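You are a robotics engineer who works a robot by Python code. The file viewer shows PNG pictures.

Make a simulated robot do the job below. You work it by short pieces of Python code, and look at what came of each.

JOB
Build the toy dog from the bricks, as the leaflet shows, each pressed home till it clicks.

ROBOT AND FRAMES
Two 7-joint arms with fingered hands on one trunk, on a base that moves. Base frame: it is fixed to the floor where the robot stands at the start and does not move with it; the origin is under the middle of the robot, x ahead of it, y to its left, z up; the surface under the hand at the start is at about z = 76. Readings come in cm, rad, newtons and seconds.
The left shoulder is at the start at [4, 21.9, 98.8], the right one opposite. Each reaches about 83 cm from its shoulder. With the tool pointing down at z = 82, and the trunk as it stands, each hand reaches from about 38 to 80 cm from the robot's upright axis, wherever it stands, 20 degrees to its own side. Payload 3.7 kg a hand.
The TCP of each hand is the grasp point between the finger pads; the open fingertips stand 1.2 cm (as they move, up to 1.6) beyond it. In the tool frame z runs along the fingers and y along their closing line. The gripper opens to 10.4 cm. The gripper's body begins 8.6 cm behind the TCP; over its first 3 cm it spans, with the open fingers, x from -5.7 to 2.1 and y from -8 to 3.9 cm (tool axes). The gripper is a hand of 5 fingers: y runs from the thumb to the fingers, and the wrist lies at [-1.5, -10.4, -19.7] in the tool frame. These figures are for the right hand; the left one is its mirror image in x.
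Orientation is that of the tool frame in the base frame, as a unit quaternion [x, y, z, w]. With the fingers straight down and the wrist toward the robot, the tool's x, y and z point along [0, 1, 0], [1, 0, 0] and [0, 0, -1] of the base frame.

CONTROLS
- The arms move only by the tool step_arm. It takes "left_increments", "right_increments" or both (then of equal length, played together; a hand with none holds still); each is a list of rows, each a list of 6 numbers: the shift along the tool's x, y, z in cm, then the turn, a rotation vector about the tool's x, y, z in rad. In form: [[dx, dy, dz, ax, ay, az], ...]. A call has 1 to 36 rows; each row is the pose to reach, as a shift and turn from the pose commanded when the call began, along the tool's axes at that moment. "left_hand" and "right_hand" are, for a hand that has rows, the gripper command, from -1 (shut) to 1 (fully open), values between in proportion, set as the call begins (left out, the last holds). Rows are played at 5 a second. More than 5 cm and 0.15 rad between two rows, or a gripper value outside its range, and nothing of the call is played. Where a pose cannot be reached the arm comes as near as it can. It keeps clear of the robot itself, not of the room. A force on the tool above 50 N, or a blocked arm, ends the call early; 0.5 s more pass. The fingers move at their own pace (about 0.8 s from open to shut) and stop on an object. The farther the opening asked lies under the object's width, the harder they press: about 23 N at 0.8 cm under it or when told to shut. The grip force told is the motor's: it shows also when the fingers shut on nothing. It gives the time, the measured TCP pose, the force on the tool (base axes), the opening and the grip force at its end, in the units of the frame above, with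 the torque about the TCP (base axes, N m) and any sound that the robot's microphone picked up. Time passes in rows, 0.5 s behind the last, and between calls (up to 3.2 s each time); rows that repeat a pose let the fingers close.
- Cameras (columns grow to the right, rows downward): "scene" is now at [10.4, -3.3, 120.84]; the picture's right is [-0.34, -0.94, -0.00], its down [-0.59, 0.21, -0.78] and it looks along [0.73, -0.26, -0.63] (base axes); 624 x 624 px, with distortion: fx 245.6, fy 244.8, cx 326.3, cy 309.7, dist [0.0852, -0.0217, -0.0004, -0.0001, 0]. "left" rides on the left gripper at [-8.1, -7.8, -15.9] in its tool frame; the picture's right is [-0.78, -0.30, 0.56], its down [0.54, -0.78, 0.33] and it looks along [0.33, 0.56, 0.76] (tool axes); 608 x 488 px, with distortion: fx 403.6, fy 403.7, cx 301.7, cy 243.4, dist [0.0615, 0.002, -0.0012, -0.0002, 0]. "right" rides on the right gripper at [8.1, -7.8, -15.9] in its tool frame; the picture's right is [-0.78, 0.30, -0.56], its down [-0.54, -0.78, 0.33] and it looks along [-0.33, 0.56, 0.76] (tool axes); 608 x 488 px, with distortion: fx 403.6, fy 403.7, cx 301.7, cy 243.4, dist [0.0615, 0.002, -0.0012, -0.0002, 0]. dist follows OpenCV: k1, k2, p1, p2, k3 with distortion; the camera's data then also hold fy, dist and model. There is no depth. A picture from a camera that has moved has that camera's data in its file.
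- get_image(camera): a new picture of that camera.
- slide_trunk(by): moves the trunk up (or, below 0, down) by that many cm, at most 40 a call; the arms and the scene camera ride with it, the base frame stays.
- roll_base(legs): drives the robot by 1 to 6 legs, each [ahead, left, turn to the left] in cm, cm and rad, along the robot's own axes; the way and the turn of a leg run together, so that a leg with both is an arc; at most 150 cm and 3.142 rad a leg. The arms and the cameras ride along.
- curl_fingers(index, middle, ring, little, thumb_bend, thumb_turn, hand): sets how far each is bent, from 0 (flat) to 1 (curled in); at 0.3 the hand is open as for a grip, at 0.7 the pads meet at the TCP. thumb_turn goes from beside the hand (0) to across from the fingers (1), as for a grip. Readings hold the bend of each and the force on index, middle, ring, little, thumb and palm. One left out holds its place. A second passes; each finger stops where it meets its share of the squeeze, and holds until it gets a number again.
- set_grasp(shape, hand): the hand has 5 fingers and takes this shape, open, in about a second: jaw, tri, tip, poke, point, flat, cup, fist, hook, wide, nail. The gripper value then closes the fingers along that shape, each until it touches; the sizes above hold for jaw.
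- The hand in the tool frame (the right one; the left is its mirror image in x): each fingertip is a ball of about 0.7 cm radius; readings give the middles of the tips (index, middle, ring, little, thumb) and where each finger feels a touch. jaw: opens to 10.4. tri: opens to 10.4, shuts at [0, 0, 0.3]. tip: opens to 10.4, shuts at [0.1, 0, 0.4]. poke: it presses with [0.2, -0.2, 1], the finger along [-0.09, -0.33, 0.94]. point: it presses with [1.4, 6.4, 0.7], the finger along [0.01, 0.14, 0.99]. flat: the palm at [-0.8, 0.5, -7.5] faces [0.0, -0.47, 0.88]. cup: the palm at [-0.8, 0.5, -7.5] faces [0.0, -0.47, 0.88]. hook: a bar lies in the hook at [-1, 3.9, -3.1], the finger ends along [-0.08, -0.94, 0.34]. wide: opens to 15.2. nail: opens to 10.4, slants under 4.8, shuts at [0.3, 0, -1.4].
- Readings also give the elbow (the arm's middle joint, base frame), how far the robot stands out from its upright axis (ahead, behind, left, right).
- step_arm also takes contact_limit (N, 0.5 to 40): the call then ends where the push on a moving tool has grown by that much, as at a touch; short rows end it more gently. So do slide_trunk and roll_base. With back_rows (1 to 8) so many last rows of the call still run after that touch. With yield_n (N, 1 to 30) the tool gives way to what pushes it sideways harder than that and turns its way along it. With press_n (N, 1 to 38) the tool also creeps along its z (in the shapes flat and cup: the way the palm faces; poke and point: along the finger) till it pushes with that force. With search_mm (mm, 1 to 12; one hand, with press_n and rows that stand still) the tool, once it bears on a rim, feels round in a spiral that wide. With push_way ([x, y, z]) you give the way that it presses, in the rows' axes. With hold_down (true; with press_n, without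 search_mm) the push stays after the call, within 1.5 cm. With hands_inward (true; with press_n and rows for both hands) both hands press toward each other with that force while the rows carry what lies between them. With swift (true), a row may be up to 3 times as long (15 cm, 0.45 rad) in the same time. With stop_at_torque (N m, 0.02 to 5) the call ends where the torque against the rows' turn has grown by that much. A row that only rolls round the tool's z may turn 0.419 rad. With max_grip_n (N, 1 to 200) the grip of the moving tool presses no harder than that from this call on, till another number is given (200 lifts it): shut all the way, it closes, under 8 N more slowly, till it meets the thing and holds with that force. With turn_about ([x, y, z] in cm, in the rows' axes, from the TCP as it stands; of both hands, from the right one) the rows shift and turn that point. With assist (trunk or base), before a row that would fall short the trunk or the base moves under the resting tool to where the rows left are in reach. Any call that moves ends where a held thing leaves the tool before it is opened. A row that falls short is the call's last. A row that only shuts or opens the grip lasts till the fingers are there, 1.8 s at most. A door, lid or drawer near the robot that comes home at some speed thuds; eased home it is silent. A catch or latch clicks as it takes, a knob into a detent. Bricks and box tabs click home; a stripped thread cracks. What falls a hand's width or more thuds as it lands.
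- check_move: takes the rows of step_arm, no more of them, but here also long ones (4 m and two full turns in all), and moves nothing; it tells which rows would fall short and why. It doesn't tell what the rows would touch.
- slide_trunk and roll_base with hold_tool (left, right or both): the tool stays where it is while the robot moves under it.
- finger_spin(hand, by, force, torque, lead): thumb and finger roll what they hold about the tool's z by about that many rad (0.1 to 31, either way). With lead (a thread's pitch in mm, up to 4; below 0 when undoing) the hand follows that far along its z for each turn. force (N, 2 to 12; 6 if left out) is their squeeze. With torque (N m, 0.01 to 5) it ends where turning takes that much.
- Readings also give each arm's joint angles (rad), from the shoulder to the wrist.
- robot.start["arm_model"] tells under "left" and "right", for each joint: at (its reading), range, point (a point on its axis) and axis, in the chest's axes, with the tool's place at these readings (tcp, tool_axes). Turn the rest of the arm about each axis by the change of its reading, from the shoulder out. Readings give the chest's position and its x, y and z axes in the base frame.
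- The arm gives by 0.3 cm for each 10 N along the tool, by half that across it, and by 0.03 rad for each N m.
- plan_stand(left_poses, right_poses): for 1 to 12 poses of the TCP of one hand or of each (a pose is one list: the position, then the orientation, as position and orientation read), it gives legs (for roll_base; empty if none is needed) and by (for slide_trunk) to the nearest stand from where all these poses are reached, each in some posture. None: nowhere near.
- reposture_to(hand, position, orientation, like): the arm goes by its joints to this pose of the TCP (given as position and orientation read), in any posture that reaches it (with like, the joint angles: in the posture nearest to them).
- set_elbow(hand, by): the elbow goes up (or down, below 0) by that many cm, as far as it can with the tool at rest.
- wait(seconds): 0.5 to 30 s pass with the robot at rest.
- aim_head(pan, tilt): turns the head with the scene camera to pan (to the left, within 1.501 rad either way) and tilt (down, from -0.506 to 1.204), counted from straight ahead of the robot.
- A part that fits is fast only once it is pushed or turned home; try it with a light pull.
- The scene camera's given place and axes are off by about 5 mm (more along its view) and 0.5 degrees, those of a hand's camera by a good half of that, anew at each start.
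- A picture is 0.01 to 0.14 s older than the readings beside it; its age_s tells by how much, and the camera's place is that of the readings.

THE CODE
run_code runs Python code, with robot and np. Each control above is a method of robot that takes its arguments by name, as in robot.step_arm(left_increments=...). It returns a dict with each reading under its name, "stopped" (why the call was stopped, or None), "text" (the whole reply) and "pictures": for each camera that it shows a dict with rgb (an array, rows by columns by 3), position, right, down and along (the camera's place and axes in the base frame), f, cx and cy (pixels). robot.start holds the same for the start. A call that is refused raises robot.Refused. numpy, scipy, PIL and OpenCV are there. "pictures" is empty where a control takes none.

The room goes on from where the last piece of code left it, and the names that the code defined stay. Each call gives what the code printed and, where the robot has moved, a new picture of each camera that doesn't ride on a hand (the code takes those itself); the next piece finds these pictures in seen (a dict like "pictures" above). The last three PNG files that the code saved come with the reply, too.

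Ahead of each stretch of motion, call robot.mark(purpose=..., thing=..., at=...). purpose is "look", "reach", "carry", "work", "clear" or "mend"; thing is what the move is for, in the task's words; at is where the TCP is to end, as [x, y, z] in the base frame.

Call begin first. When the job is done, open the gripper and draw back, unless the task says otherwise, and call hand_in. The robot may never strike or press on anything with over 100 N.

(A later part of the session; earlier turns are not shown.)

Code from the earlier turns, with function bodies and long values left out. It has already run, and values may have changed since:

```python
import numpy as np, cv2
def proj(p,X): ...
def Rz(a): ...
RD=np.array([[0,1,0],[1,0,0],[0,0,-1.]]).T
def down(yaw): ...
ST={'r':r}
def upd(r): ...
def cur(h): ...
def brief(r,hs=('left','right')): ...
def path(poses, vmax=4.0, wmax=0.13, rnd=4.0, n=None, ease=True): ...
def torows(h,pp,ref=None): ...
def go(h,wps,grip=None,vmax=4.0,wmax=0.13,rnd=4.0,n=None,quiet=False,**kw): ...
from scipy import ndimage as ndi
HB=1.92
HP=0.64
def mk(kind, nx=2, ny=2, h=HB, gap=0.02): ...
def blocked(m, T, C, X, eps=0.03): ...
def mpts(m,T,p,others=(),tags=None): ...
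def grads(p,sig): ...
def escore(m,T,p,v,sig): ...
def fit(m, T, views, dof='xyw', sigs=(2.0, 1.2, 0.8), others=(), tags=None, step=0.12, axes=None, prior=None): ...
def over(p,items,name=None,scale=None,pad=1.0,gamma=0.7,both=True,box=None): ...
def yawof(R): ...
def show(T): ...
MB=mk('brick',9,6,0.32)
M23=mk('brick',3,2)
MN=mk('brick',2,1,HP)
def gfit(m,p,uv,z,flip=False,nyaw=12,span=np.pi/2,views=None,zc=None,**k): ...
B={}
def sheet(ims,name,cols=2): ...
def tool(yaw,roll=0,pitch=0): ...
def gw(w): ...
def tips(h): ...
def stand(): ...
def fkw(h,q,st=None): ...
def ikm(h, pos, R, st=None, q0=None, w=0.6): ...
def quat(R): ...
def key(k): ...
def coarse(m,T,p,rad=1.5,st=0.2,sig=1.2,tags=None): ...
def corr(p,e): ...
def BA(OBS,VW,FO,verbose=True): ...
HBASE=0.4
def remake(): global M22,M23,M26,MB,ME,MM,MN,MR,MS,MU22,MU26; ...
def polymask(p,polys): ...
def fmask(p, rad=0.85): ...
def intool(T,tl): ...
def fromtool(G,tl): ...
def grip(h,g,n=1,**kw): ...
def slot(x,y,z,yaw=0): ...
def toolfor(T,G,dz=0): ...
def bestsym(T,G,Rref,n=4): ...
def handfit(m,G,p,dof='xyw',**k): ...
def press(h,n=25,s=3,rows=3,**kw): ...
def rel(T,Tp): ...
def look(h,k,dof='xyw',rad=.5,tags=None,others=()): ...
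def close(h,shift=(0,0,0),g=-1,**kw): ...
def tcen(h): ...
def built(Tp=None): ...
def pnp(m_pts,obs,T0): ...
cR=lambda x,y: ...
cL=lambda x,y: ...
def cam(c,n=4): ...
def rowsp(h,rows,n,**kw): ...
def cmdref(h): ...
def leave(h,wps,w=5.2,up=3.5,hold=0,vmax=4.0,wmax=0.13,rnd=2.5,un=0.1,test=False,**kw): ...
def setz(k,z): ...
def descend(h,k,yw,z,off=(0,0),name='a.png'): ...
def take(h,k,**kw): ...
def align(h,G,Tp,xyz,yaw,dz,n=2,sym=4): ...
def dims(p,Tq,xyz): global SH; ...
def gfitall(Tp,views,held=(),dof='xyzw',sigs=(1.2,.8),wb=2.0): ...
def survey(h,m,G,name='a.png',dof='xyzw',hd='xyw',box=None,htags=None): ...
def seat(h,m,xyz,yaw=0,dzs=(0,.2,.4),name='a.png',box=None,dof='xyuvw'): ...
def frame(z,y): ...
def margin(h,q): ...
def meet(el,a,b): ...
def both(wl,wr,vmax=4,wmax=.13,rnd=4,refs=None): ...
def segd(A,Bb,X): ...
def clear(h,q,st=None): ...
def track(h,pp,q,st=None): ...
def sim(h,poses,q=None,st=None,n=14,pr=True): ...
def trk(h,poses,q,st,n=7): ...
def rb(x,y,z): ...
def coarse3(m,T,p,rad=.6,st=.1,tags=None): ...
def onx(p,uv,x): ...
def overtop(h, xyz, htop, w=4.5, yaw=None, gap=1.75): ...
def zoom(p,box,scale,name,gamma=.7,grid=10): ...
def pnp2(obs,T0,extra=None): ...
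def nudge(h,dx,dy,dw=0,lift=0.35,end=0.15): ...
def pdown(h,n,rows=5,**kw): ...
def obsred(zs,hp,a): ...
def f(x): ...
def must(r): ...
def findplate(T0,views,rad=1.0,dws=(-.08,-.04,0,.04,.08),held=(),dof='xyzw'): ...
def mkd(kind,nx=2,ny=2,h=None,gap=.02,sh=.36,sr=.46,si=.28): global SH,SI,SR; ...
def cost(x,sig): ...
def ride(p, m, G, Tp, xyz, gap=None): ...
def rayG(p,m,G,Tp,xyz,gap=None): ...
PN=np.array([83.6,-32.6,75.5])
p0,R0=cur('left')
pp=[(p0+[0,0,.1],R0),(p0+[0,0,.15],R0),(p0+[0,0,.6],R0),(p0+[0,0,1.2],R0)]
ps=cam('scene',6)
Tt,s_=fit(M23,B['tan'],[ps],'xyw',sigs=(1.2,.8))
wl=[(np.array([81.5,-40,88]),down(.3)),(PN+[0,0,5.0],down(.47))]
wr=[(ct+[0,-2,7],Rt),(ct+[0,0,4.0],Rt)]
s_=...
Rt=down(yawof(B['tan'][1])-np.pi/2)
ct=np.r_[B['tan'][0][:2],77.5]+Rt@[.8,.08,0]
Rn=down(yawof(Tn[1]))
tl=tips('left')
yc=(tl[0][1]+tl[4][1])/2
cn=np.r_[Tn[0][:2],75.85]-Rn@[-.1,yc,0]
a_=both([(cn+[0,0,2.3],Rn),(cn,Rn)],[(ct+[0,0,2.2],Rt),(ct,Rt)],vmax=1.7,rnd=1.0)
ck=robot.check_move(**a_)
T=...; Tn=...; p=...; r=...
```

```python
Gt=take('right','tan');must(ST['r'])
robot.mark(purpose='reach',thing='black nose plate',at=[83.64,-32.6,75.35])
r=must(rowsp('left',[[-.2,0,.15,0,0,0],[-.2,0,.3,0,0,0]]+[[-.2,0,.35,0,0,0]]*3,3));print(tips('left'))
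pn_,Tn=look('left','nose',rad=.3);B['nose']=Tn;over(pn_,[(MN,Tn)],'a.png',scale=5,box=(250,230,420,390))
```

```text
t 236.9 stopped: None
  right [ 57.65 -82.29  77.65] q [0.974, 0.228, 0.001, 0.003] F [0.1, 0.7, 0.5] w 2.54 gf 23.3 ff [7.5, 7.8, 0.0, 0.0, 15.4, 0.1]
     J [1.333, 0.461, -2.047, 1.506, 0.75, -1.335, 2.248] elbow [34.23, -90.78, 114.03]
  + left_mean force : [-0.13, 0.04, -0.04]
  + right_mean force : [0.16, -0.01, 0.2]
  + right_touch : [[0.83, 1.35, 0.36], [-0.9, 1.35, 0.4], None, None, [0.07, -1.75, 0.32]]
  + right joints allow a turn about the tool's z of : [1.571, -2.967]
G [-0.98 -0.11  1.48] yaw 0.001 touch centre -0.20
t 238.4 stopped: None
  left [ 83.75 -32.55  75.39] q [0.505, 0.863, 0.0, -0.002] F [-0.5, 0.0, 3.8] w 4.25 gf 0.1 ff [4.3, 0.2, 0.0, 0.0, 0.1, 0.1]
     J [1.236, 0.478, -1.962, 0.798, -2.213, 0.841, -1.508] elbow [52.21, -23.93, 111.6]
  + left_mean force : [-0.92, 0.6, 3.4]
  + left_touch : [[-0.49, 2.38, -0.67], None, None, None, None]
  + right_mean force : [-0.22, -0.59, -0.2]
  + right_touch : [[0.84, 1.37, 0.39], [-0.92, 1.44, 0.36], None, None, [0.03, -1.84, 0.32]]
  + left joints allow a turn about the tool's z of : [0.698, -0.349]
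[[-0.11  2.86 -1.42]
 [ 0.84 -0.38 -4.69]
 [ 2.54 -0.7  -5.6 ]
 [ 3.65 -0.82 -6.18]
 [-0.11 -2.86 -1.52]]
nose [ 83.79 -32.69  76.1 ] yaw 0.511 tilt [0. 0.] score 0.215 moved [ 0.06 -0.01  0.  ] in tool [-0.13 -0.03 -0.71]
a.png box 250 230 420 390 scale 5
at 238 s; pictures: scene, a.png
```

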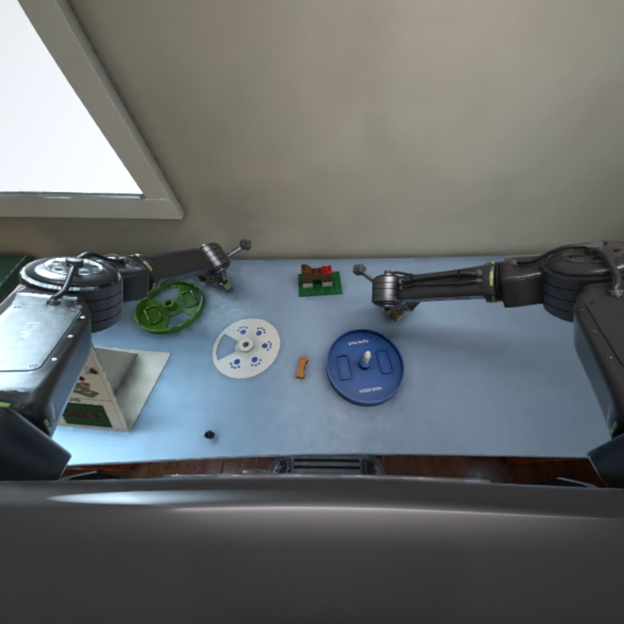

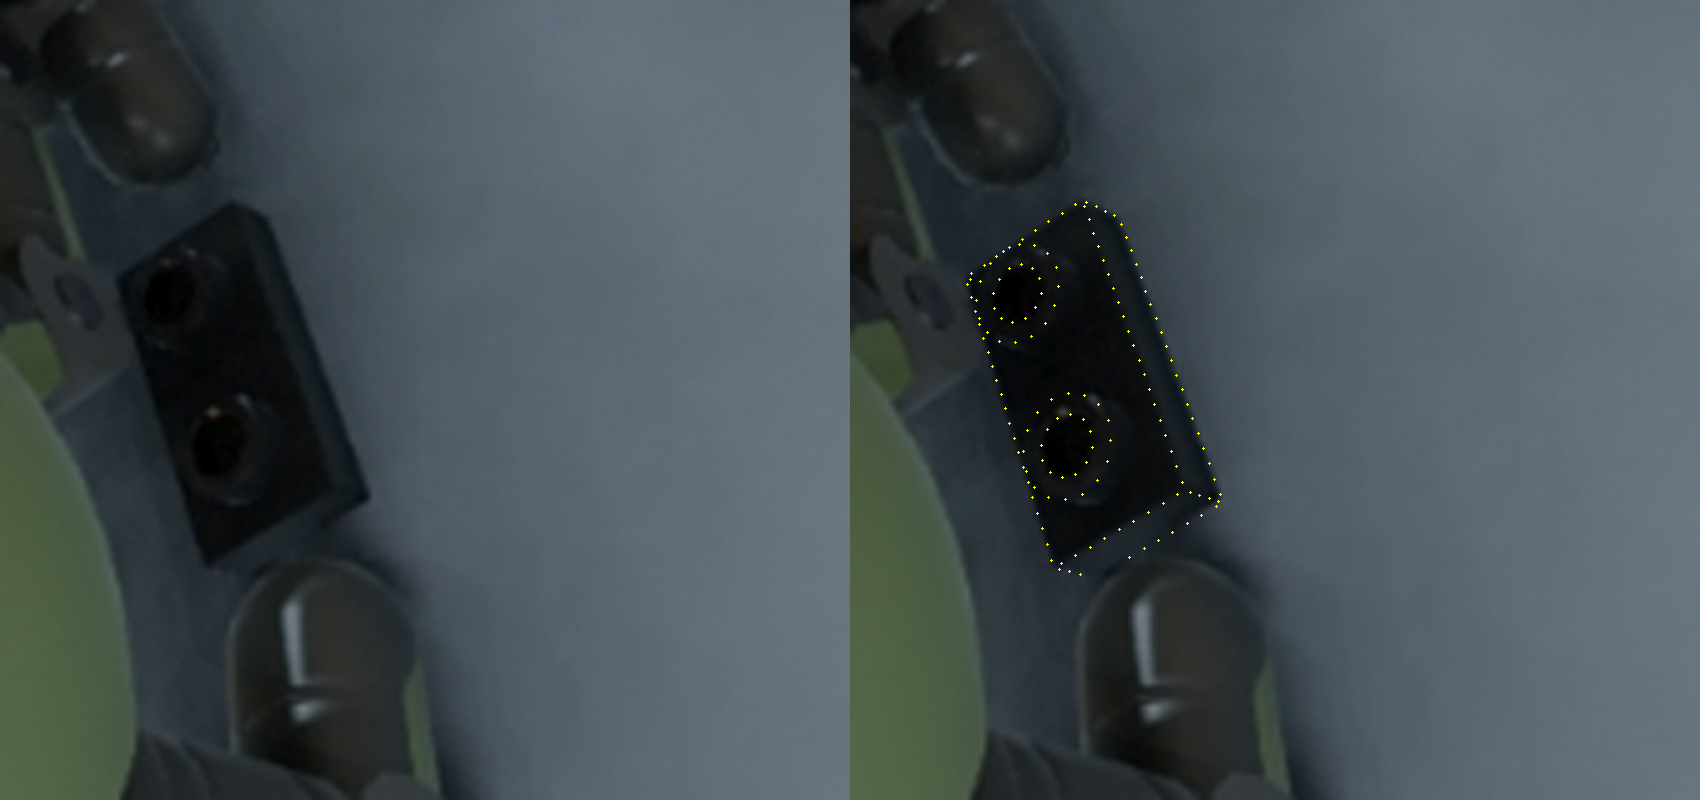

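```python
r=must(rowsp('left',[[0]*6],3,left_hand=-1,max_grip_n=5));brief(r,['right']);print(tips('left'))
pn_=fmask(cam('left',6));Tn,s_=fit(MN,B['nose'],[pn_],'xyw',sigs=(1.5,.8));Gn=intool(Tn,cur('left'));print(show(Gn),s_);over(pn_,[(MN,Tn)],'a.png',scale=5,box=(250,230,420,390))
```

```text
t 239.7 stopped: None
  left [ 83.75 -32.58  75.4 ] q [0.505, 0.863, -0.001, -0.003] F [0.6, 0.5, 2.6] w 2.85 gf 5.5 ff [3.0, 0.1, 0.0, 0.1, 0.8, 0.0]
     J [1.237, 0.48, -1.962, 0.801, -2.211, 0.843, -1.508] elbow [52.38, -24.14, 111.73]
  + left_touch : [[-0.44, 1.22, -0.9], None, None, None, [-0.07, -2.23, -1.28]]
  + right_touch : [[0.82, 1.39, 0.41], [-0.91, 1.38, 0.43], None, None, [0.04, -1.85, 0.39]]
  + left joints allow a turn about the tool's z of : [0.698, -0.349]
t 239.7 stopped: None
  right [ 57.63 -82.31  77.64] q [0.974, 0.228, 0.001, 0.003] F [0.2, 0.6, -0.4] w 2.22 gf 23.4 ff [11.0, 11.3, 0.1, 0.0, 22.4, 0.2]
     J [1.333, 0.461, -2.047, 1.504, 0.75, -1.335, 2.248] elbow [34.23, -90.78, 114.03]
  + left_touch : [[-0.44, 1.22, -0.9], None, None, None, [-0.07, -2.23, -1.28]]
  + right_touch : [[0.82, 1.39, 0.41], [-0.91, 1.38, 0.43], None, None, [0.04, -1.85, 0.39]]
  + left joints allow a turn about the tool's z of : [0.698, -0.349]
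[[-0.29  1.51 -1.37]
 [ 0.84 -0.38 -4.69]
 [ 2.54 -0.7  -5.6 ]
 [ 3.65 -0.82 -6.18]
 [-0.11 -2.86 -1.52]]
[-0.11  0.07 -0.7 ] yaw 1.608 tilt [ 0.   -0.01] 0.182075798493744
a.png box 250 230 420 390 scale 5
at 240 s; pictures: scene, a.png
```

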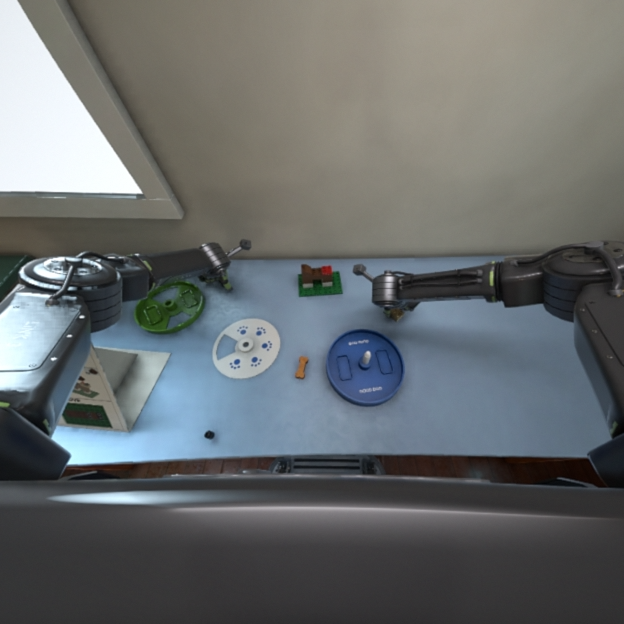

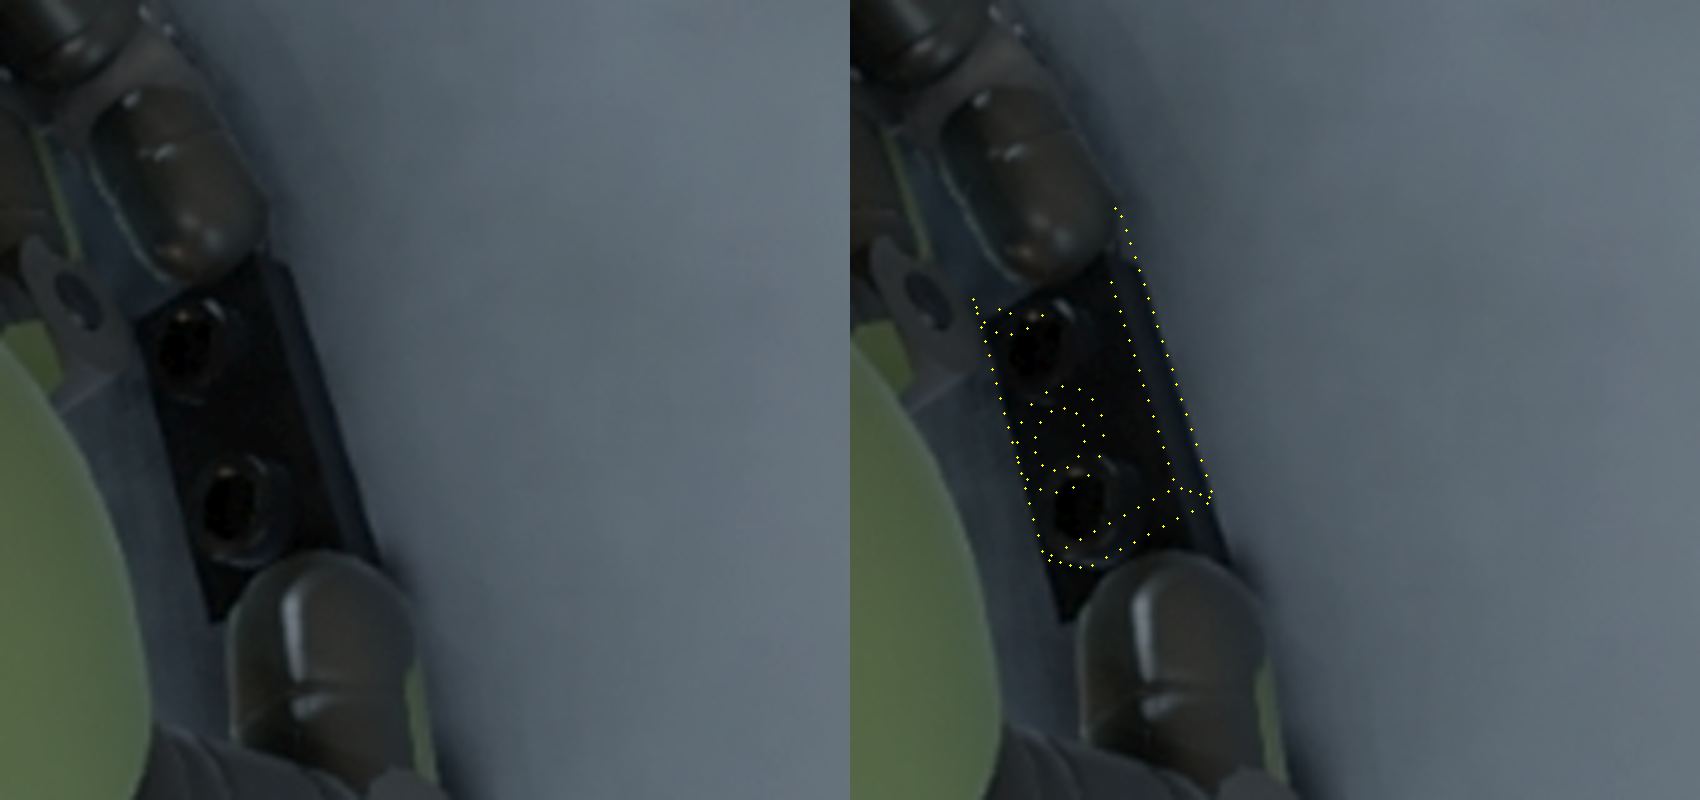

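```python
p=fmask(cam('right',6));Gt,Th,s_=handfit(M23,Gt,p,'xyw');print(show(Gt),s_)
pr_,Rr=cur('right');pl,Rl=cur('left')
TG=bestsym(slot(3.2,0,3*HB+HP,0),Gt,down(-.175),2);ph,Rh=toolfor(TG,Gt,1.15);print(ph,yawof(Rh@RD.T))
robot.mark(purpose='carry',thing='tan 2x3 brick',at=list(ph-[0,0,1.15]))
wr=[(pr_+[0,0,4],Rr),(np.array([66,-75,87.3]),down(-.6)),(ph+[0,0,1.6],Rh),(ph,Rh)]
ppr=path([(pr_,Rr)]+wr,rnd=3);n=len(ppr);ppl=[(pl+[0,0,min(2.6,0.1+0.7*max(0,i-1))],Rl) for i in range(n)]
a_=dict(left_increments=torows('left',ppl,(pl-[0,0,.15],Rl)),right_increments=torows('right',ppr));ck=robot.check_move(**a_);print(n,ck['text'])
if 'every row' in ck['text']:
    r=upd(robot.step_arm(**a_));brief(r);must(r)
    p,G2,Tp=survey('right',M23,Gt,box=(150,215,380,440))
    pn_=fmask(cam('left',6));Gn=(Gn[0]+[0,-.6,0],Gn[1]);Gn,Th,s_=handfit(MN,Gn,pn_,'xyuvw');print(show(Gn),tips('left'));over(pn_,[(MN,Th)],'b.png',scale=5,box=(250,230,420,390),gamma=.5)
```

```text
[-0.98 -0.1   1.48] yaw 0.001 tilt [0.   0.01] 0.18169190450210507
[ 74.12 -65.94  85.53] -0.1722703178430081
11 every row is in reach
left fingertips at the last pose, as now bent (base frame): [[85.0, -32.0, 79.3], [82.8, -31.9, 82.6], [81.7, -30.7, 83.5], [81.1, -29.8, 84.1], [81.1, -34.0, 79.4]]
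right fingertips at the last pose, as now bent (base frame): [[76.1, -65.6, 85.1], [75.8, -67.3, 85.1], [73.3, -68.5, 92.0], [73.0, -69.6, 92.5], [72.0, -65.7, 85.1]]
t 242.4 stopped: None
  left [ 83.68 -32.61  77.85] q [0.506, 0.863, -0.002, -0.003] F [0.6, -0.5, -0.3] w 2.61 gf 5.1 ff [5.0, 0.1, 0.0, 0.0, 4.9, 0.1]
     J [1.299, 0.531, -1.962, 0.911, -2.217, 0.904, -1.496] elbow [52.82, -22.65, 113.42]
  right [ 74.13 -65.83  85.41] q [0.766, 0.643, 0.0, 0.002] F [-0.6, -0.5, 0.3] w 2.2 gf 22.9 ff [10.5, 11.9, 0.1, 0.0, 22.5, 0.0]
     J [1.443, 0.082, -1.967, 1.025, 0.998, -0.812, 1.232] elbow [40.63, -80.53, 116.75]
  + left_touch : [[-0.01, 1.24, -1.08], None, None, None, [-0.04, -1.98, -1.0]]
  + right_touch : [[0.83, 1.42, 0.4], [-0.95, 1.35, 0.43], None, None, [0.04, -1.77, 0.36]]
  + left joints allow a turn about the tool's z of : [0.698, -0.524]
  + right joints allow a turn about the tool's z of : [0.873, -0.524]
in hand [-1.   -0.1   1.48] yaw -0.014 was [-0.98 -0.1   1.48] touch -0.19
plate [ 74.46 -63.76  76.42] yaw -1.741 tilt [0. 0.] | rel [ 3.1  -0.07  7.12] yaw -3.131 tilt [-0.  0.]
a.png box 150 215 380 440 scale 4
[-0.14 -0.46 -0.7 ] yaw 1.597 tilt [-0.07  0.01] [[-0.3   1.77 -1.35]
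 [ 0.85 -0.29 -5.74]
 [ 2.52 -0.5  -6.36]
 [ 3.62 -0.55 -6.86]
 [-0.12 -2.45 -1.53]]
b.png box 250 230 420 390 scale 5
at 242 s; pictures: scene, a.png, b.png
```

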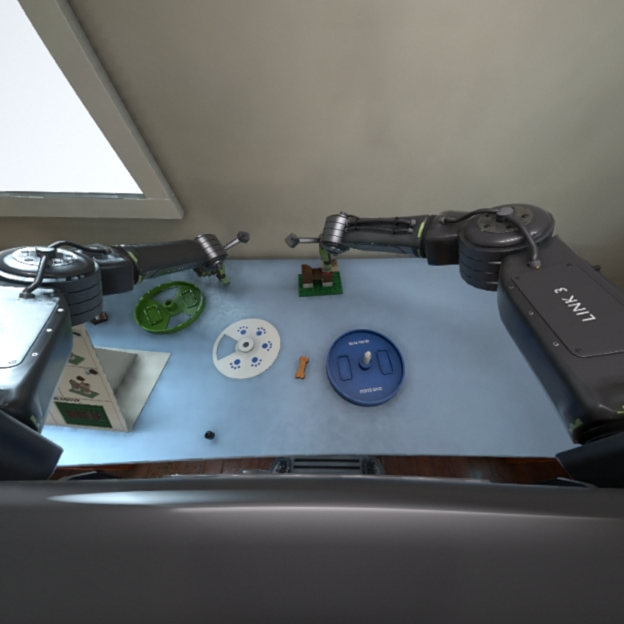

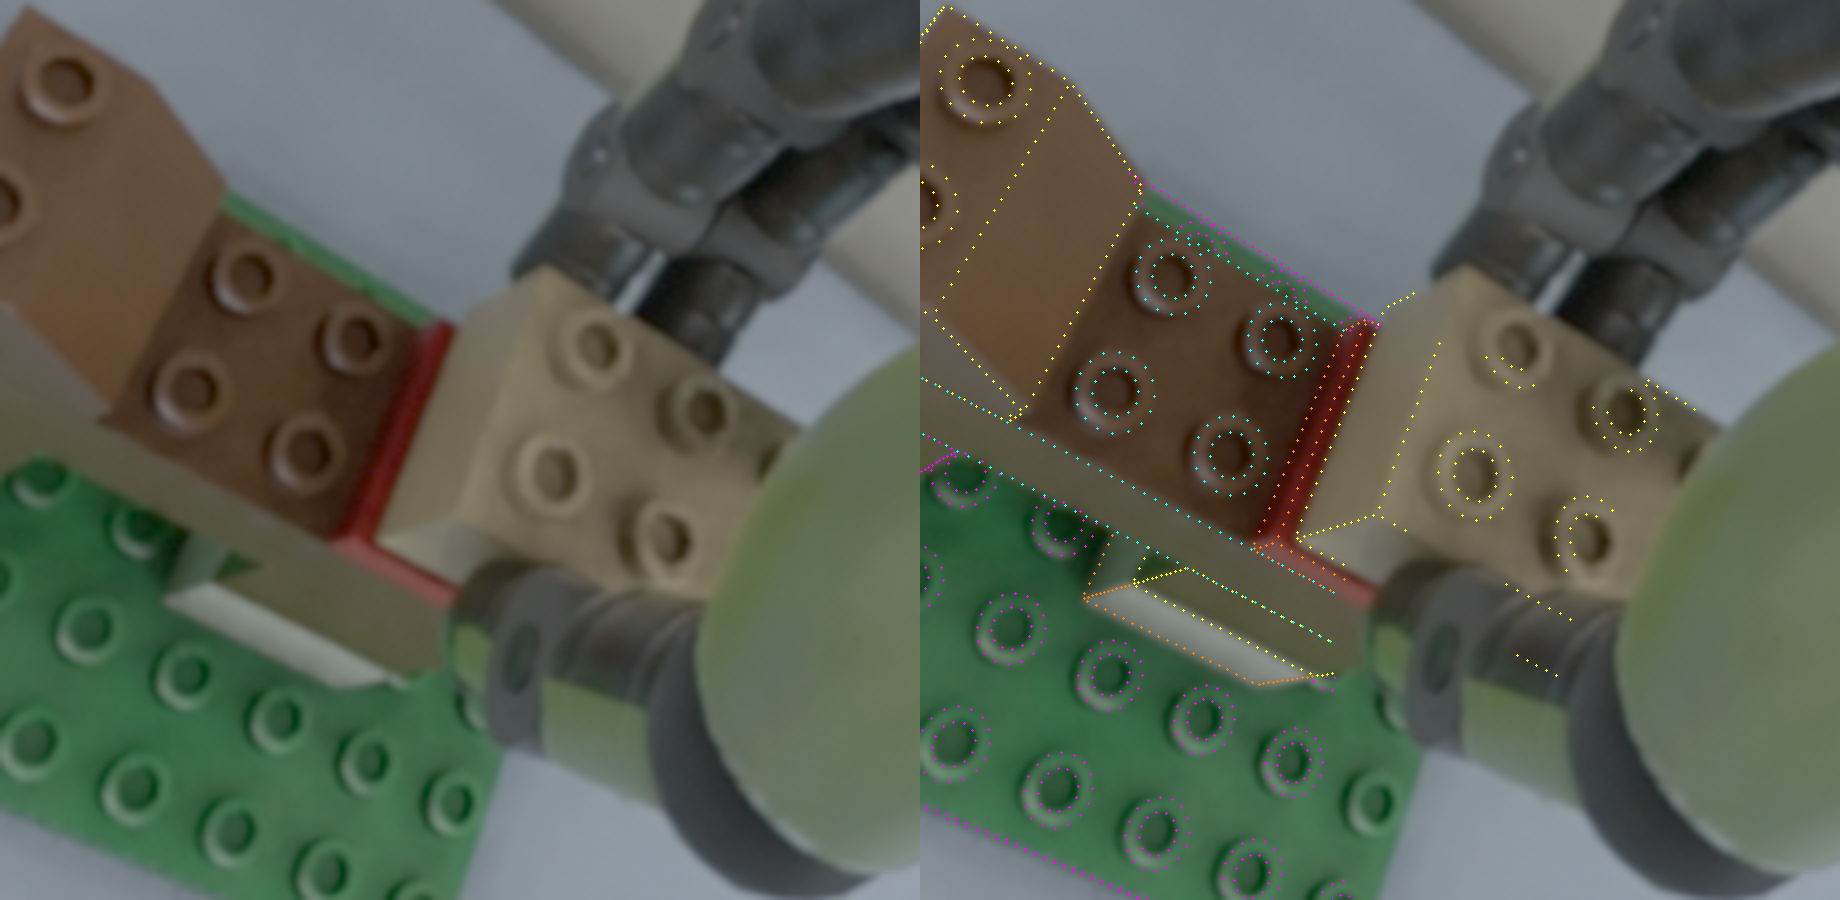

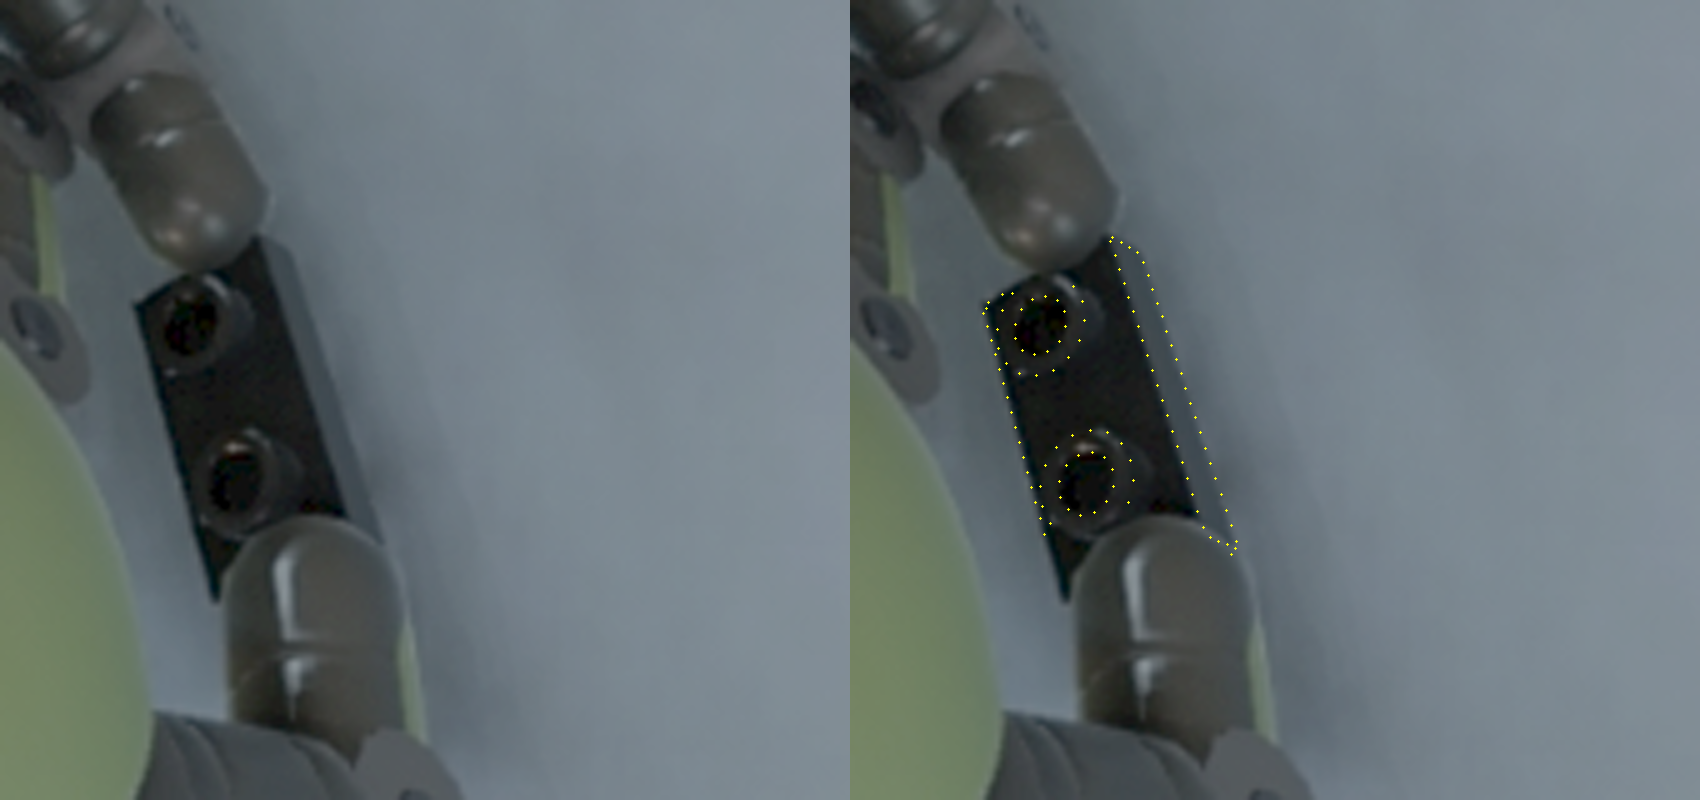

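```python
for z0 in(1.2,1.5,1.8):
    Th=fromtool(G2,p['tool']);C=p['position'];X=Th[0]+[0,0,1];k=(X[2]-(z0-1.48)-C[2])/(X[2]-C[2]);T0=(C+(X-C)*k-[0,0,1],Th[1])
    T,s_=fit(M23,T0,[p],'xyzw',sigs=(1.2,.8));T6,s6=fit(M23,T,[p],'xyzuvw',sigs=(1.0,.8));print(z0,show(intool(T,p['tool'])),round(s_,4),'rel',show(rel(T,Tp)),'|',show(rel(T6,Tp)))
Tq=gfitall((Tp[0]*[1,1,0]+[0,0,76.12],Tp[1]),[p],[(M23,Th)],'xyw');print(show(Tq),show(rel(Th,Tq)))
```

```text
1.2 [-0.96 -0.14  1.39] yaw -0.012 tilt [0.   0.01] 0.2098 rel [ 3.06 -0.11  7.21] yaw -3.134 tilt [-0.  0.] | [ 3.08 -0.14  7.24] yaw -3.140 tilt [-0.02  0.02]
1.5 [-0.96 -0.15  1.38] yaw -0.010 tilt [0.   0.01] 0.2098 rel [ 3.06 -0.11  7.21] yaw -3.135 tilt [-0.  0.] | [ 3.08 -0.15  7.24] yaw -3.139 tilt [-0.02  0.02]
1.8 [-0.96 -0.14  1.38] yaw -0.011 tilt [0.   0.01] 0.2098 rel [ 3.06 -0.11  7.21] yaw -3.134 tilt [-0.  0.] | [ 3.08 -0.14  7.24] yaw -3.140 tilt [-0.02  0.01]
[ 74.52 -63.83  76.12] yaw -1.742 tilt [0. 0.] [ 3.04 -0.14  7.41] yaw -3.130 tilt [-0.  0.]
at 242 s; pictures: none, as the robot has not moved
```

```python
G2=intool(T,p['tool']);p0,R0=cur('right');B['plate']=Tp
r=must(go('right',[(p0+Tp[1]@[.13,.11,0]+[0,0,-.3],Rz(-.008)@R0)],n=2));p,G2,Tp=survey('right',M23,G2,box=(150,215,380,440))
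```

```text
t 243.2 stopped: None
  right [ 74.3  -66.08  84.99] q [0.767, 0.642, 0.0, 0.003] F [-0.3, 0.1, -0.1] w 2.2 gf 23.2 ff [10.5, 11.9, 0.0, 0.0, 22.5, 0.0]
     J [1.436, 0.084, -1.967, 1.012, 0.998, -0.803, 1.225] elbow [40.75, -80.67, 116.7]
  + left_touch : [[-0.06, 1.24, -0.97], None, None, None, [-0.02, -1.99, -0.97]]
  + right_touch : [[0.78, 1.41, 0.42], [-0.92, 1.43, 0.44], None, None, [0.05, -1.84, 0.26]]
  + right joints allow a turn about the tool's z of : [0.873, -0.349]
in hand [-0.96 -0.15  1.38] yaw -0.009 was [-0.96 -0.14  1.38] touch -0.21
plate [ 74.53 -63.64  76.36] yaw -1.742 tilt [0. 0.] | rel [3.4  0.04 6.85] yaw -3.138 tilt [-0.  0.]
a.png box 150 215 380 440 scale 4
at 243 s; pictures: scene, a.png
```

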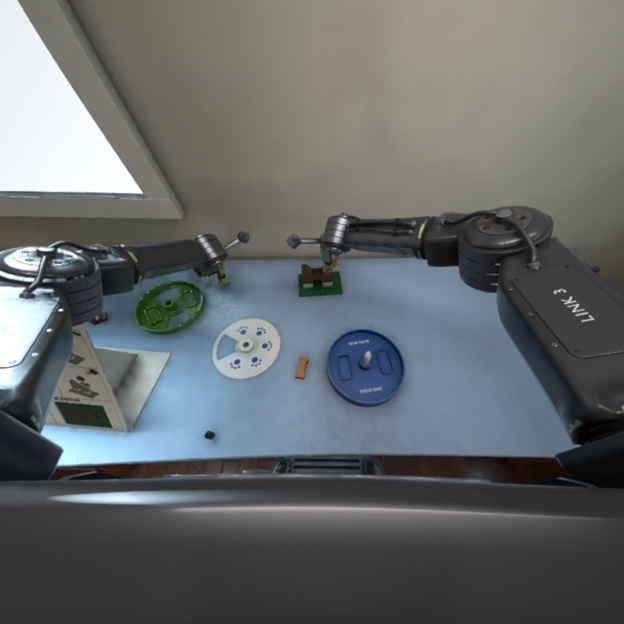

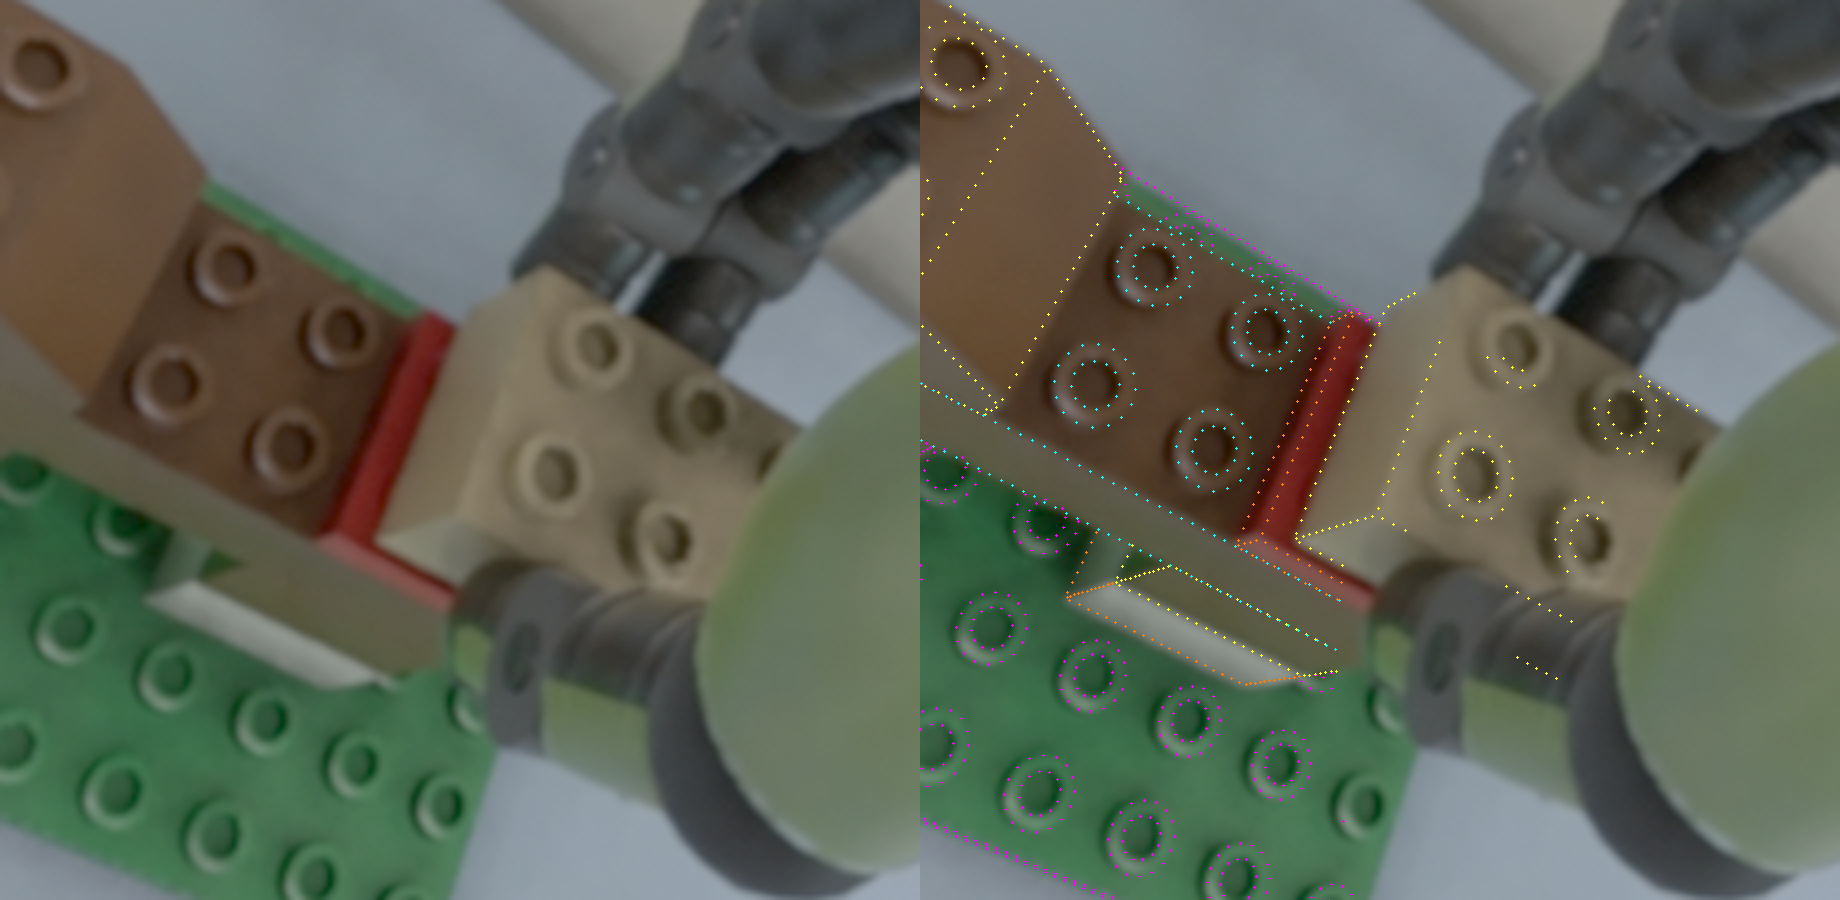

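```python
p0,R0=cur('right');B['plate']=Tp
r=must(go('right',[(p0+Tp[1]@[-.18,-.02,0]+[0,0,.03],R0)],n=2));p,G2,Tp=survey('right',M23,G2,box=(180,250,340,400))
```

```text
t 243.9 stopped: None
  right [ 74.41 -65.96  85.28] q [0.766, 0.643, 0.0, 0.003] F [0.3, 0.1, -1.2] w 2.2 gf 22.7 ff [10.5, 11.9, 0.1, 0.0, 22.6, 0.0]
     J [1.436, 0.077, -1.965, 1.004, 1.002, -0.805, 1.218] elbow [40.94, -80.55, 116.65]
  + left_touch : [[0.03, 1.23, -1.04], None, None, None, [0.07, -1.97, -1.02]]
  + right_touch : [[0.71, 1.41, 0.37], [-0.87, 1.43, 0.39], None, None, [0.04, -1.85, 0.35]]
  + right joints allow a turn about the tool's z of : [0.873, -0.349]
in hand [-0.96 -0.14  1.38] yaw -0.013 was [-0.96 -0.15  1.38] touch -0.22
plate [ 74.5  -63.73  76.52] yaw -1.739 tilt [0. 0.] | rel [3.18 0.15 6.98] yaw -3.134 tilt [-0.01  0.  ]
a.png box 180 250 340 400 scale 4
at 244 s; pictures: scene, a.png
```

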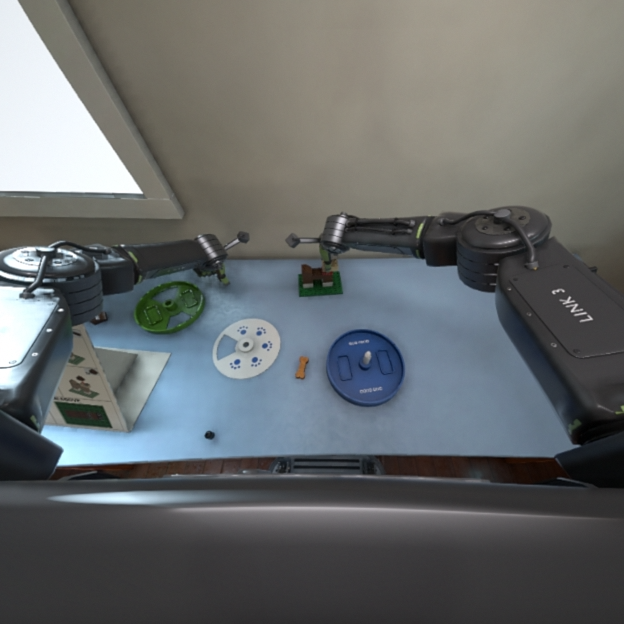

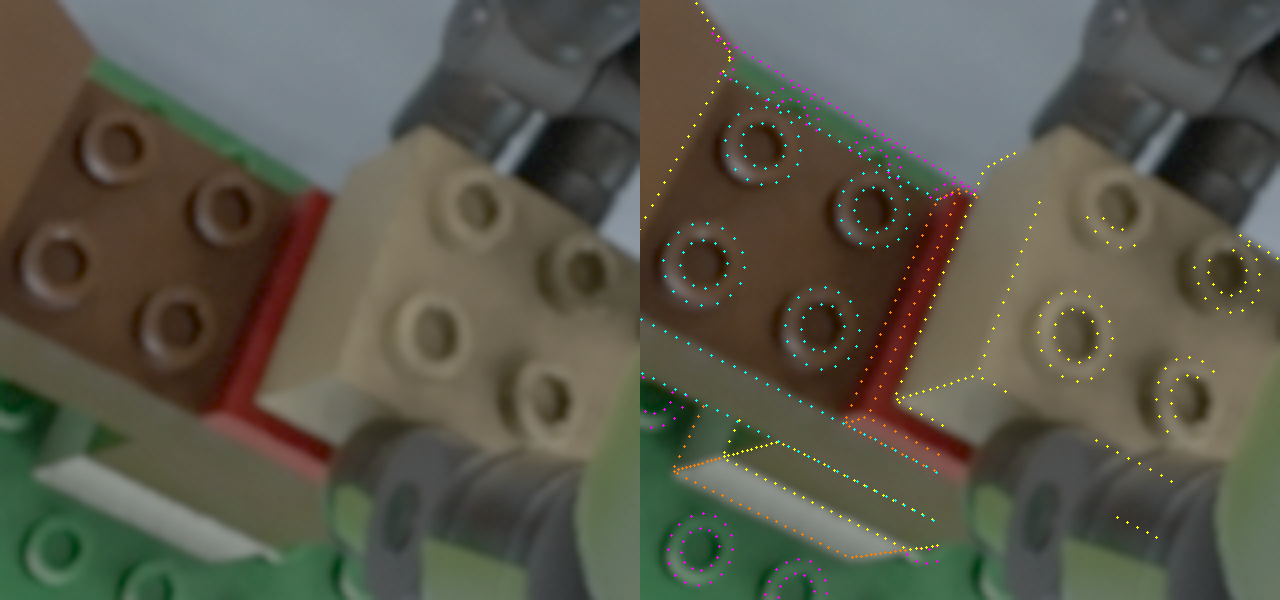

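```python
p0,R0=cur('right');B['plate']=Tp
robot.mark(purpose='work',thing='tan 2x3 brick',at=list(p0-[0,0,.6]))
d=R0.T@(Tp[1]@[0.03,-0.11,0]);rows=[list(d+[0,0,-.15])+[0,0,.006]]+[list(d)+[0,0,.006]]*5
r=must(rowsp('right',rows,7));p,G3,Tp=survey('right',M23,G2,box=(180,250,340,400))
```

```text
t 245.4 stopped: None
  right [ 74.39 -66.13  84.84] q [0.77, 0.639, 0.006, 0.0] F [-0.5, -0.5, 7.2] w 2.21 gf 23.2 ff [11.4, 11.7, 0.0, 0.0, 24.0, 0.0]
     J [1.426, 0.079, -1.96, 0.998, 0.993, -0.799, 1.23] elbow [40.74, -80.45, 116.54]
  + left_mean force : [0.17, -0.06, 0.09]
  + left_touch : [[-0.04, 1.23, -1.0], None, None, None, [-0.02, -2.01, -1.03]]
  + right_mean force : [-0.66, -0.64, 7.19]
  + right_touch : [[0.77, 1.44, 0.39], [-0.9, 1.37, 0.43], None, None, [-0.05, -1.86, 0.32]]
  + right joints allow a turn about the tool's z of : [0.873, -0.349]
in hand [-1.02 -0.13  1.38] yaw -0.015 was [-0.96 -0.14  1.38] touch -0.23
plate [ 74.56 -63.78  76.35] yaw -1.742 tilt [0. 0.] | rel [3.35 0.1  6.7 ] yaw -3.141 tilt [ 0.01 -0.  ]
a.png box 180 250 340 400 scale 4
at 245 s; pictures: scene, a.png
```

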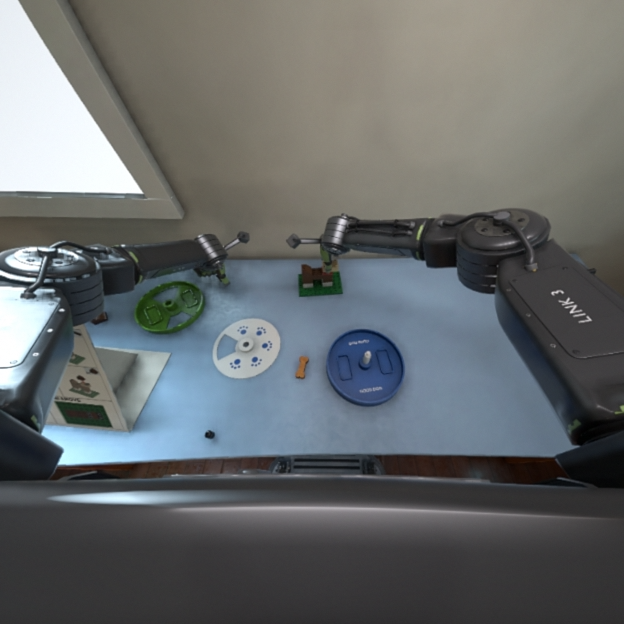

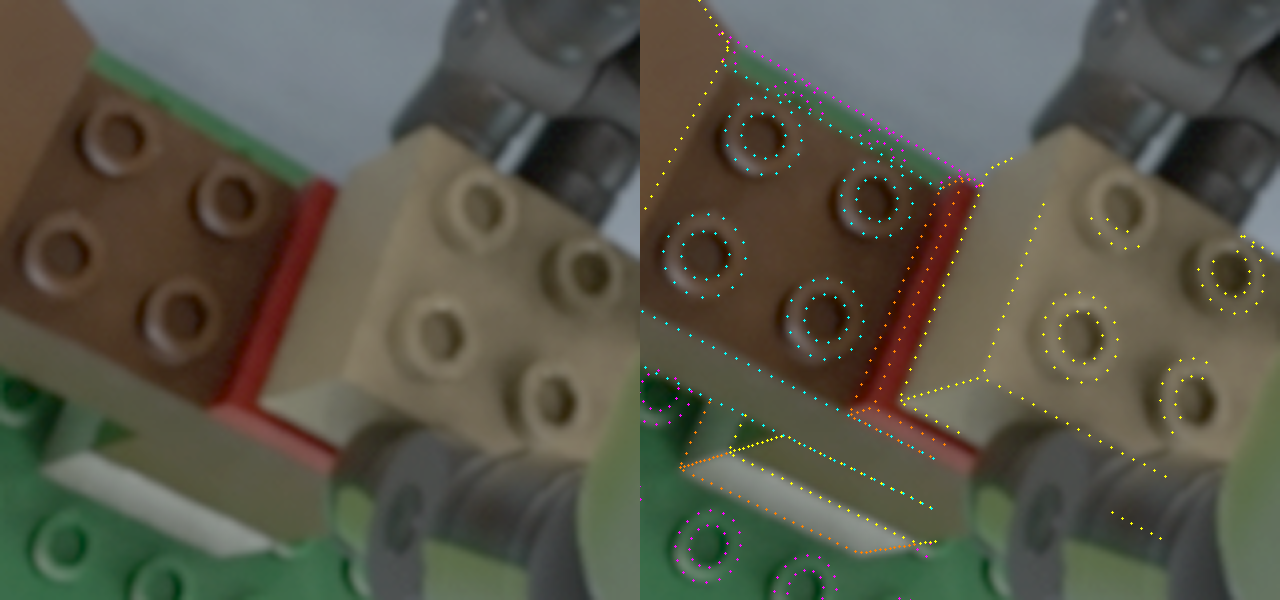

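```python
def profile(p,Tp,P0,along,across,L,off=np.arange(-.5,.501,.02)):
    # mean colour across a straight edge given in plate coordinates
    im=p['rgb'].astype(float);out=[]
    for o in off:
        X=np.array([np.array(P0)+np.array(along)*t+np.array(across)*o for t in np.linspace(0,L,25)])+[0,0,HBASE];uv=proj(p,X@Tp[1].T+Tp[0])
        out.append([ndi.map_coordinates(im[...,c],[uv[:,1],uv[:,0]],order=3).mean() for c in range(3)])
    return off,np.array(out)
p=fmask(cam('right',10));zt=3*HB+HP
off,c1_=profile(p,Tp,(0.86,-1.1,zt),(0,1,0),(1,0,0),2.0,np.arange(-.5,.7,.04));_,c2_=profile(p,Tp,(1.4,-1.54,zt),(1,0,0),(0,1,0),0.9,off)
for o,a1,a2 in zip(off,c1_,c2_): print('%.2f'%o,a1.round(0),a2.round(0))
zoom(p,(220,325,280,375),16,'a.png',gamma=.55)
```

```text
-0.50 [21. 10.  4.] [41. 40. 26.]
-0.46 [20.  9.  4.] [41. 40. 26.]
-0.42 [19.  8.  4.] [41. 40. 27.]
-0.38 [18.  8.  4.] [41. 40. 27.]
-0.34 [18.  7.  3.] [41. 40. 28.]
-0.30 [18.  5.  3.] [42. 39. 28.]
-0.26 [18.  4.  2.] [44. 38. 28.]
-0.22 [19.  3.  1.] [49. 36. 28.]
-0.18 [21.  2.  1.] [57. 35. 28.]
-0.14 [26.  2.  1.] [65. 35. 29.]
-0.10 [33.  4.  2.] [69. 34. 30.]
-0.06 [41.  5.  4.] [70. 33. 29.]
-0.02 [47.  6.  5.] [65. 28. 25.]
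0.02 [49.  6.  5.] [54. 19. 16.]
0.06 [49.  5.  4.] [41.  9.  6.]
0.10 [48.  5.  3.] [33.  7.  3.]
0.14 [45.  4.  3.] [38. 19. 13.]
0.18 [42.  5.  2.] [50. 39. 30.]
0.22 [41. 10.  5.] [62. 56. 45.]
0.26 [44. 20. 12.] [68. 66. 52.]
0.30 [48. 31. 20.] [68. 68. 54.]
0.34 [52. 39. 26.] [68. 67. 53.]
0.38 [55. 44. 30.] [67. 66. 52.]
0.42 [56. 47. 31.] [66. 65. 51.]
0.46 [57. 48. 32.] [65. 64. 50.]
0.50 [58. 49. 33.] [64. 63. 48.]
0.54 [59. 51. 34.] [63. 62. 47.]
0.58 [60. 52. 35.] [63. 61. 46.]
0.62 [61. 53. 35.] [62. 60. 45.]
0.66 [62. 54. 36.] [62. 59. 44.]
at 245 s; pictures: a.png
```

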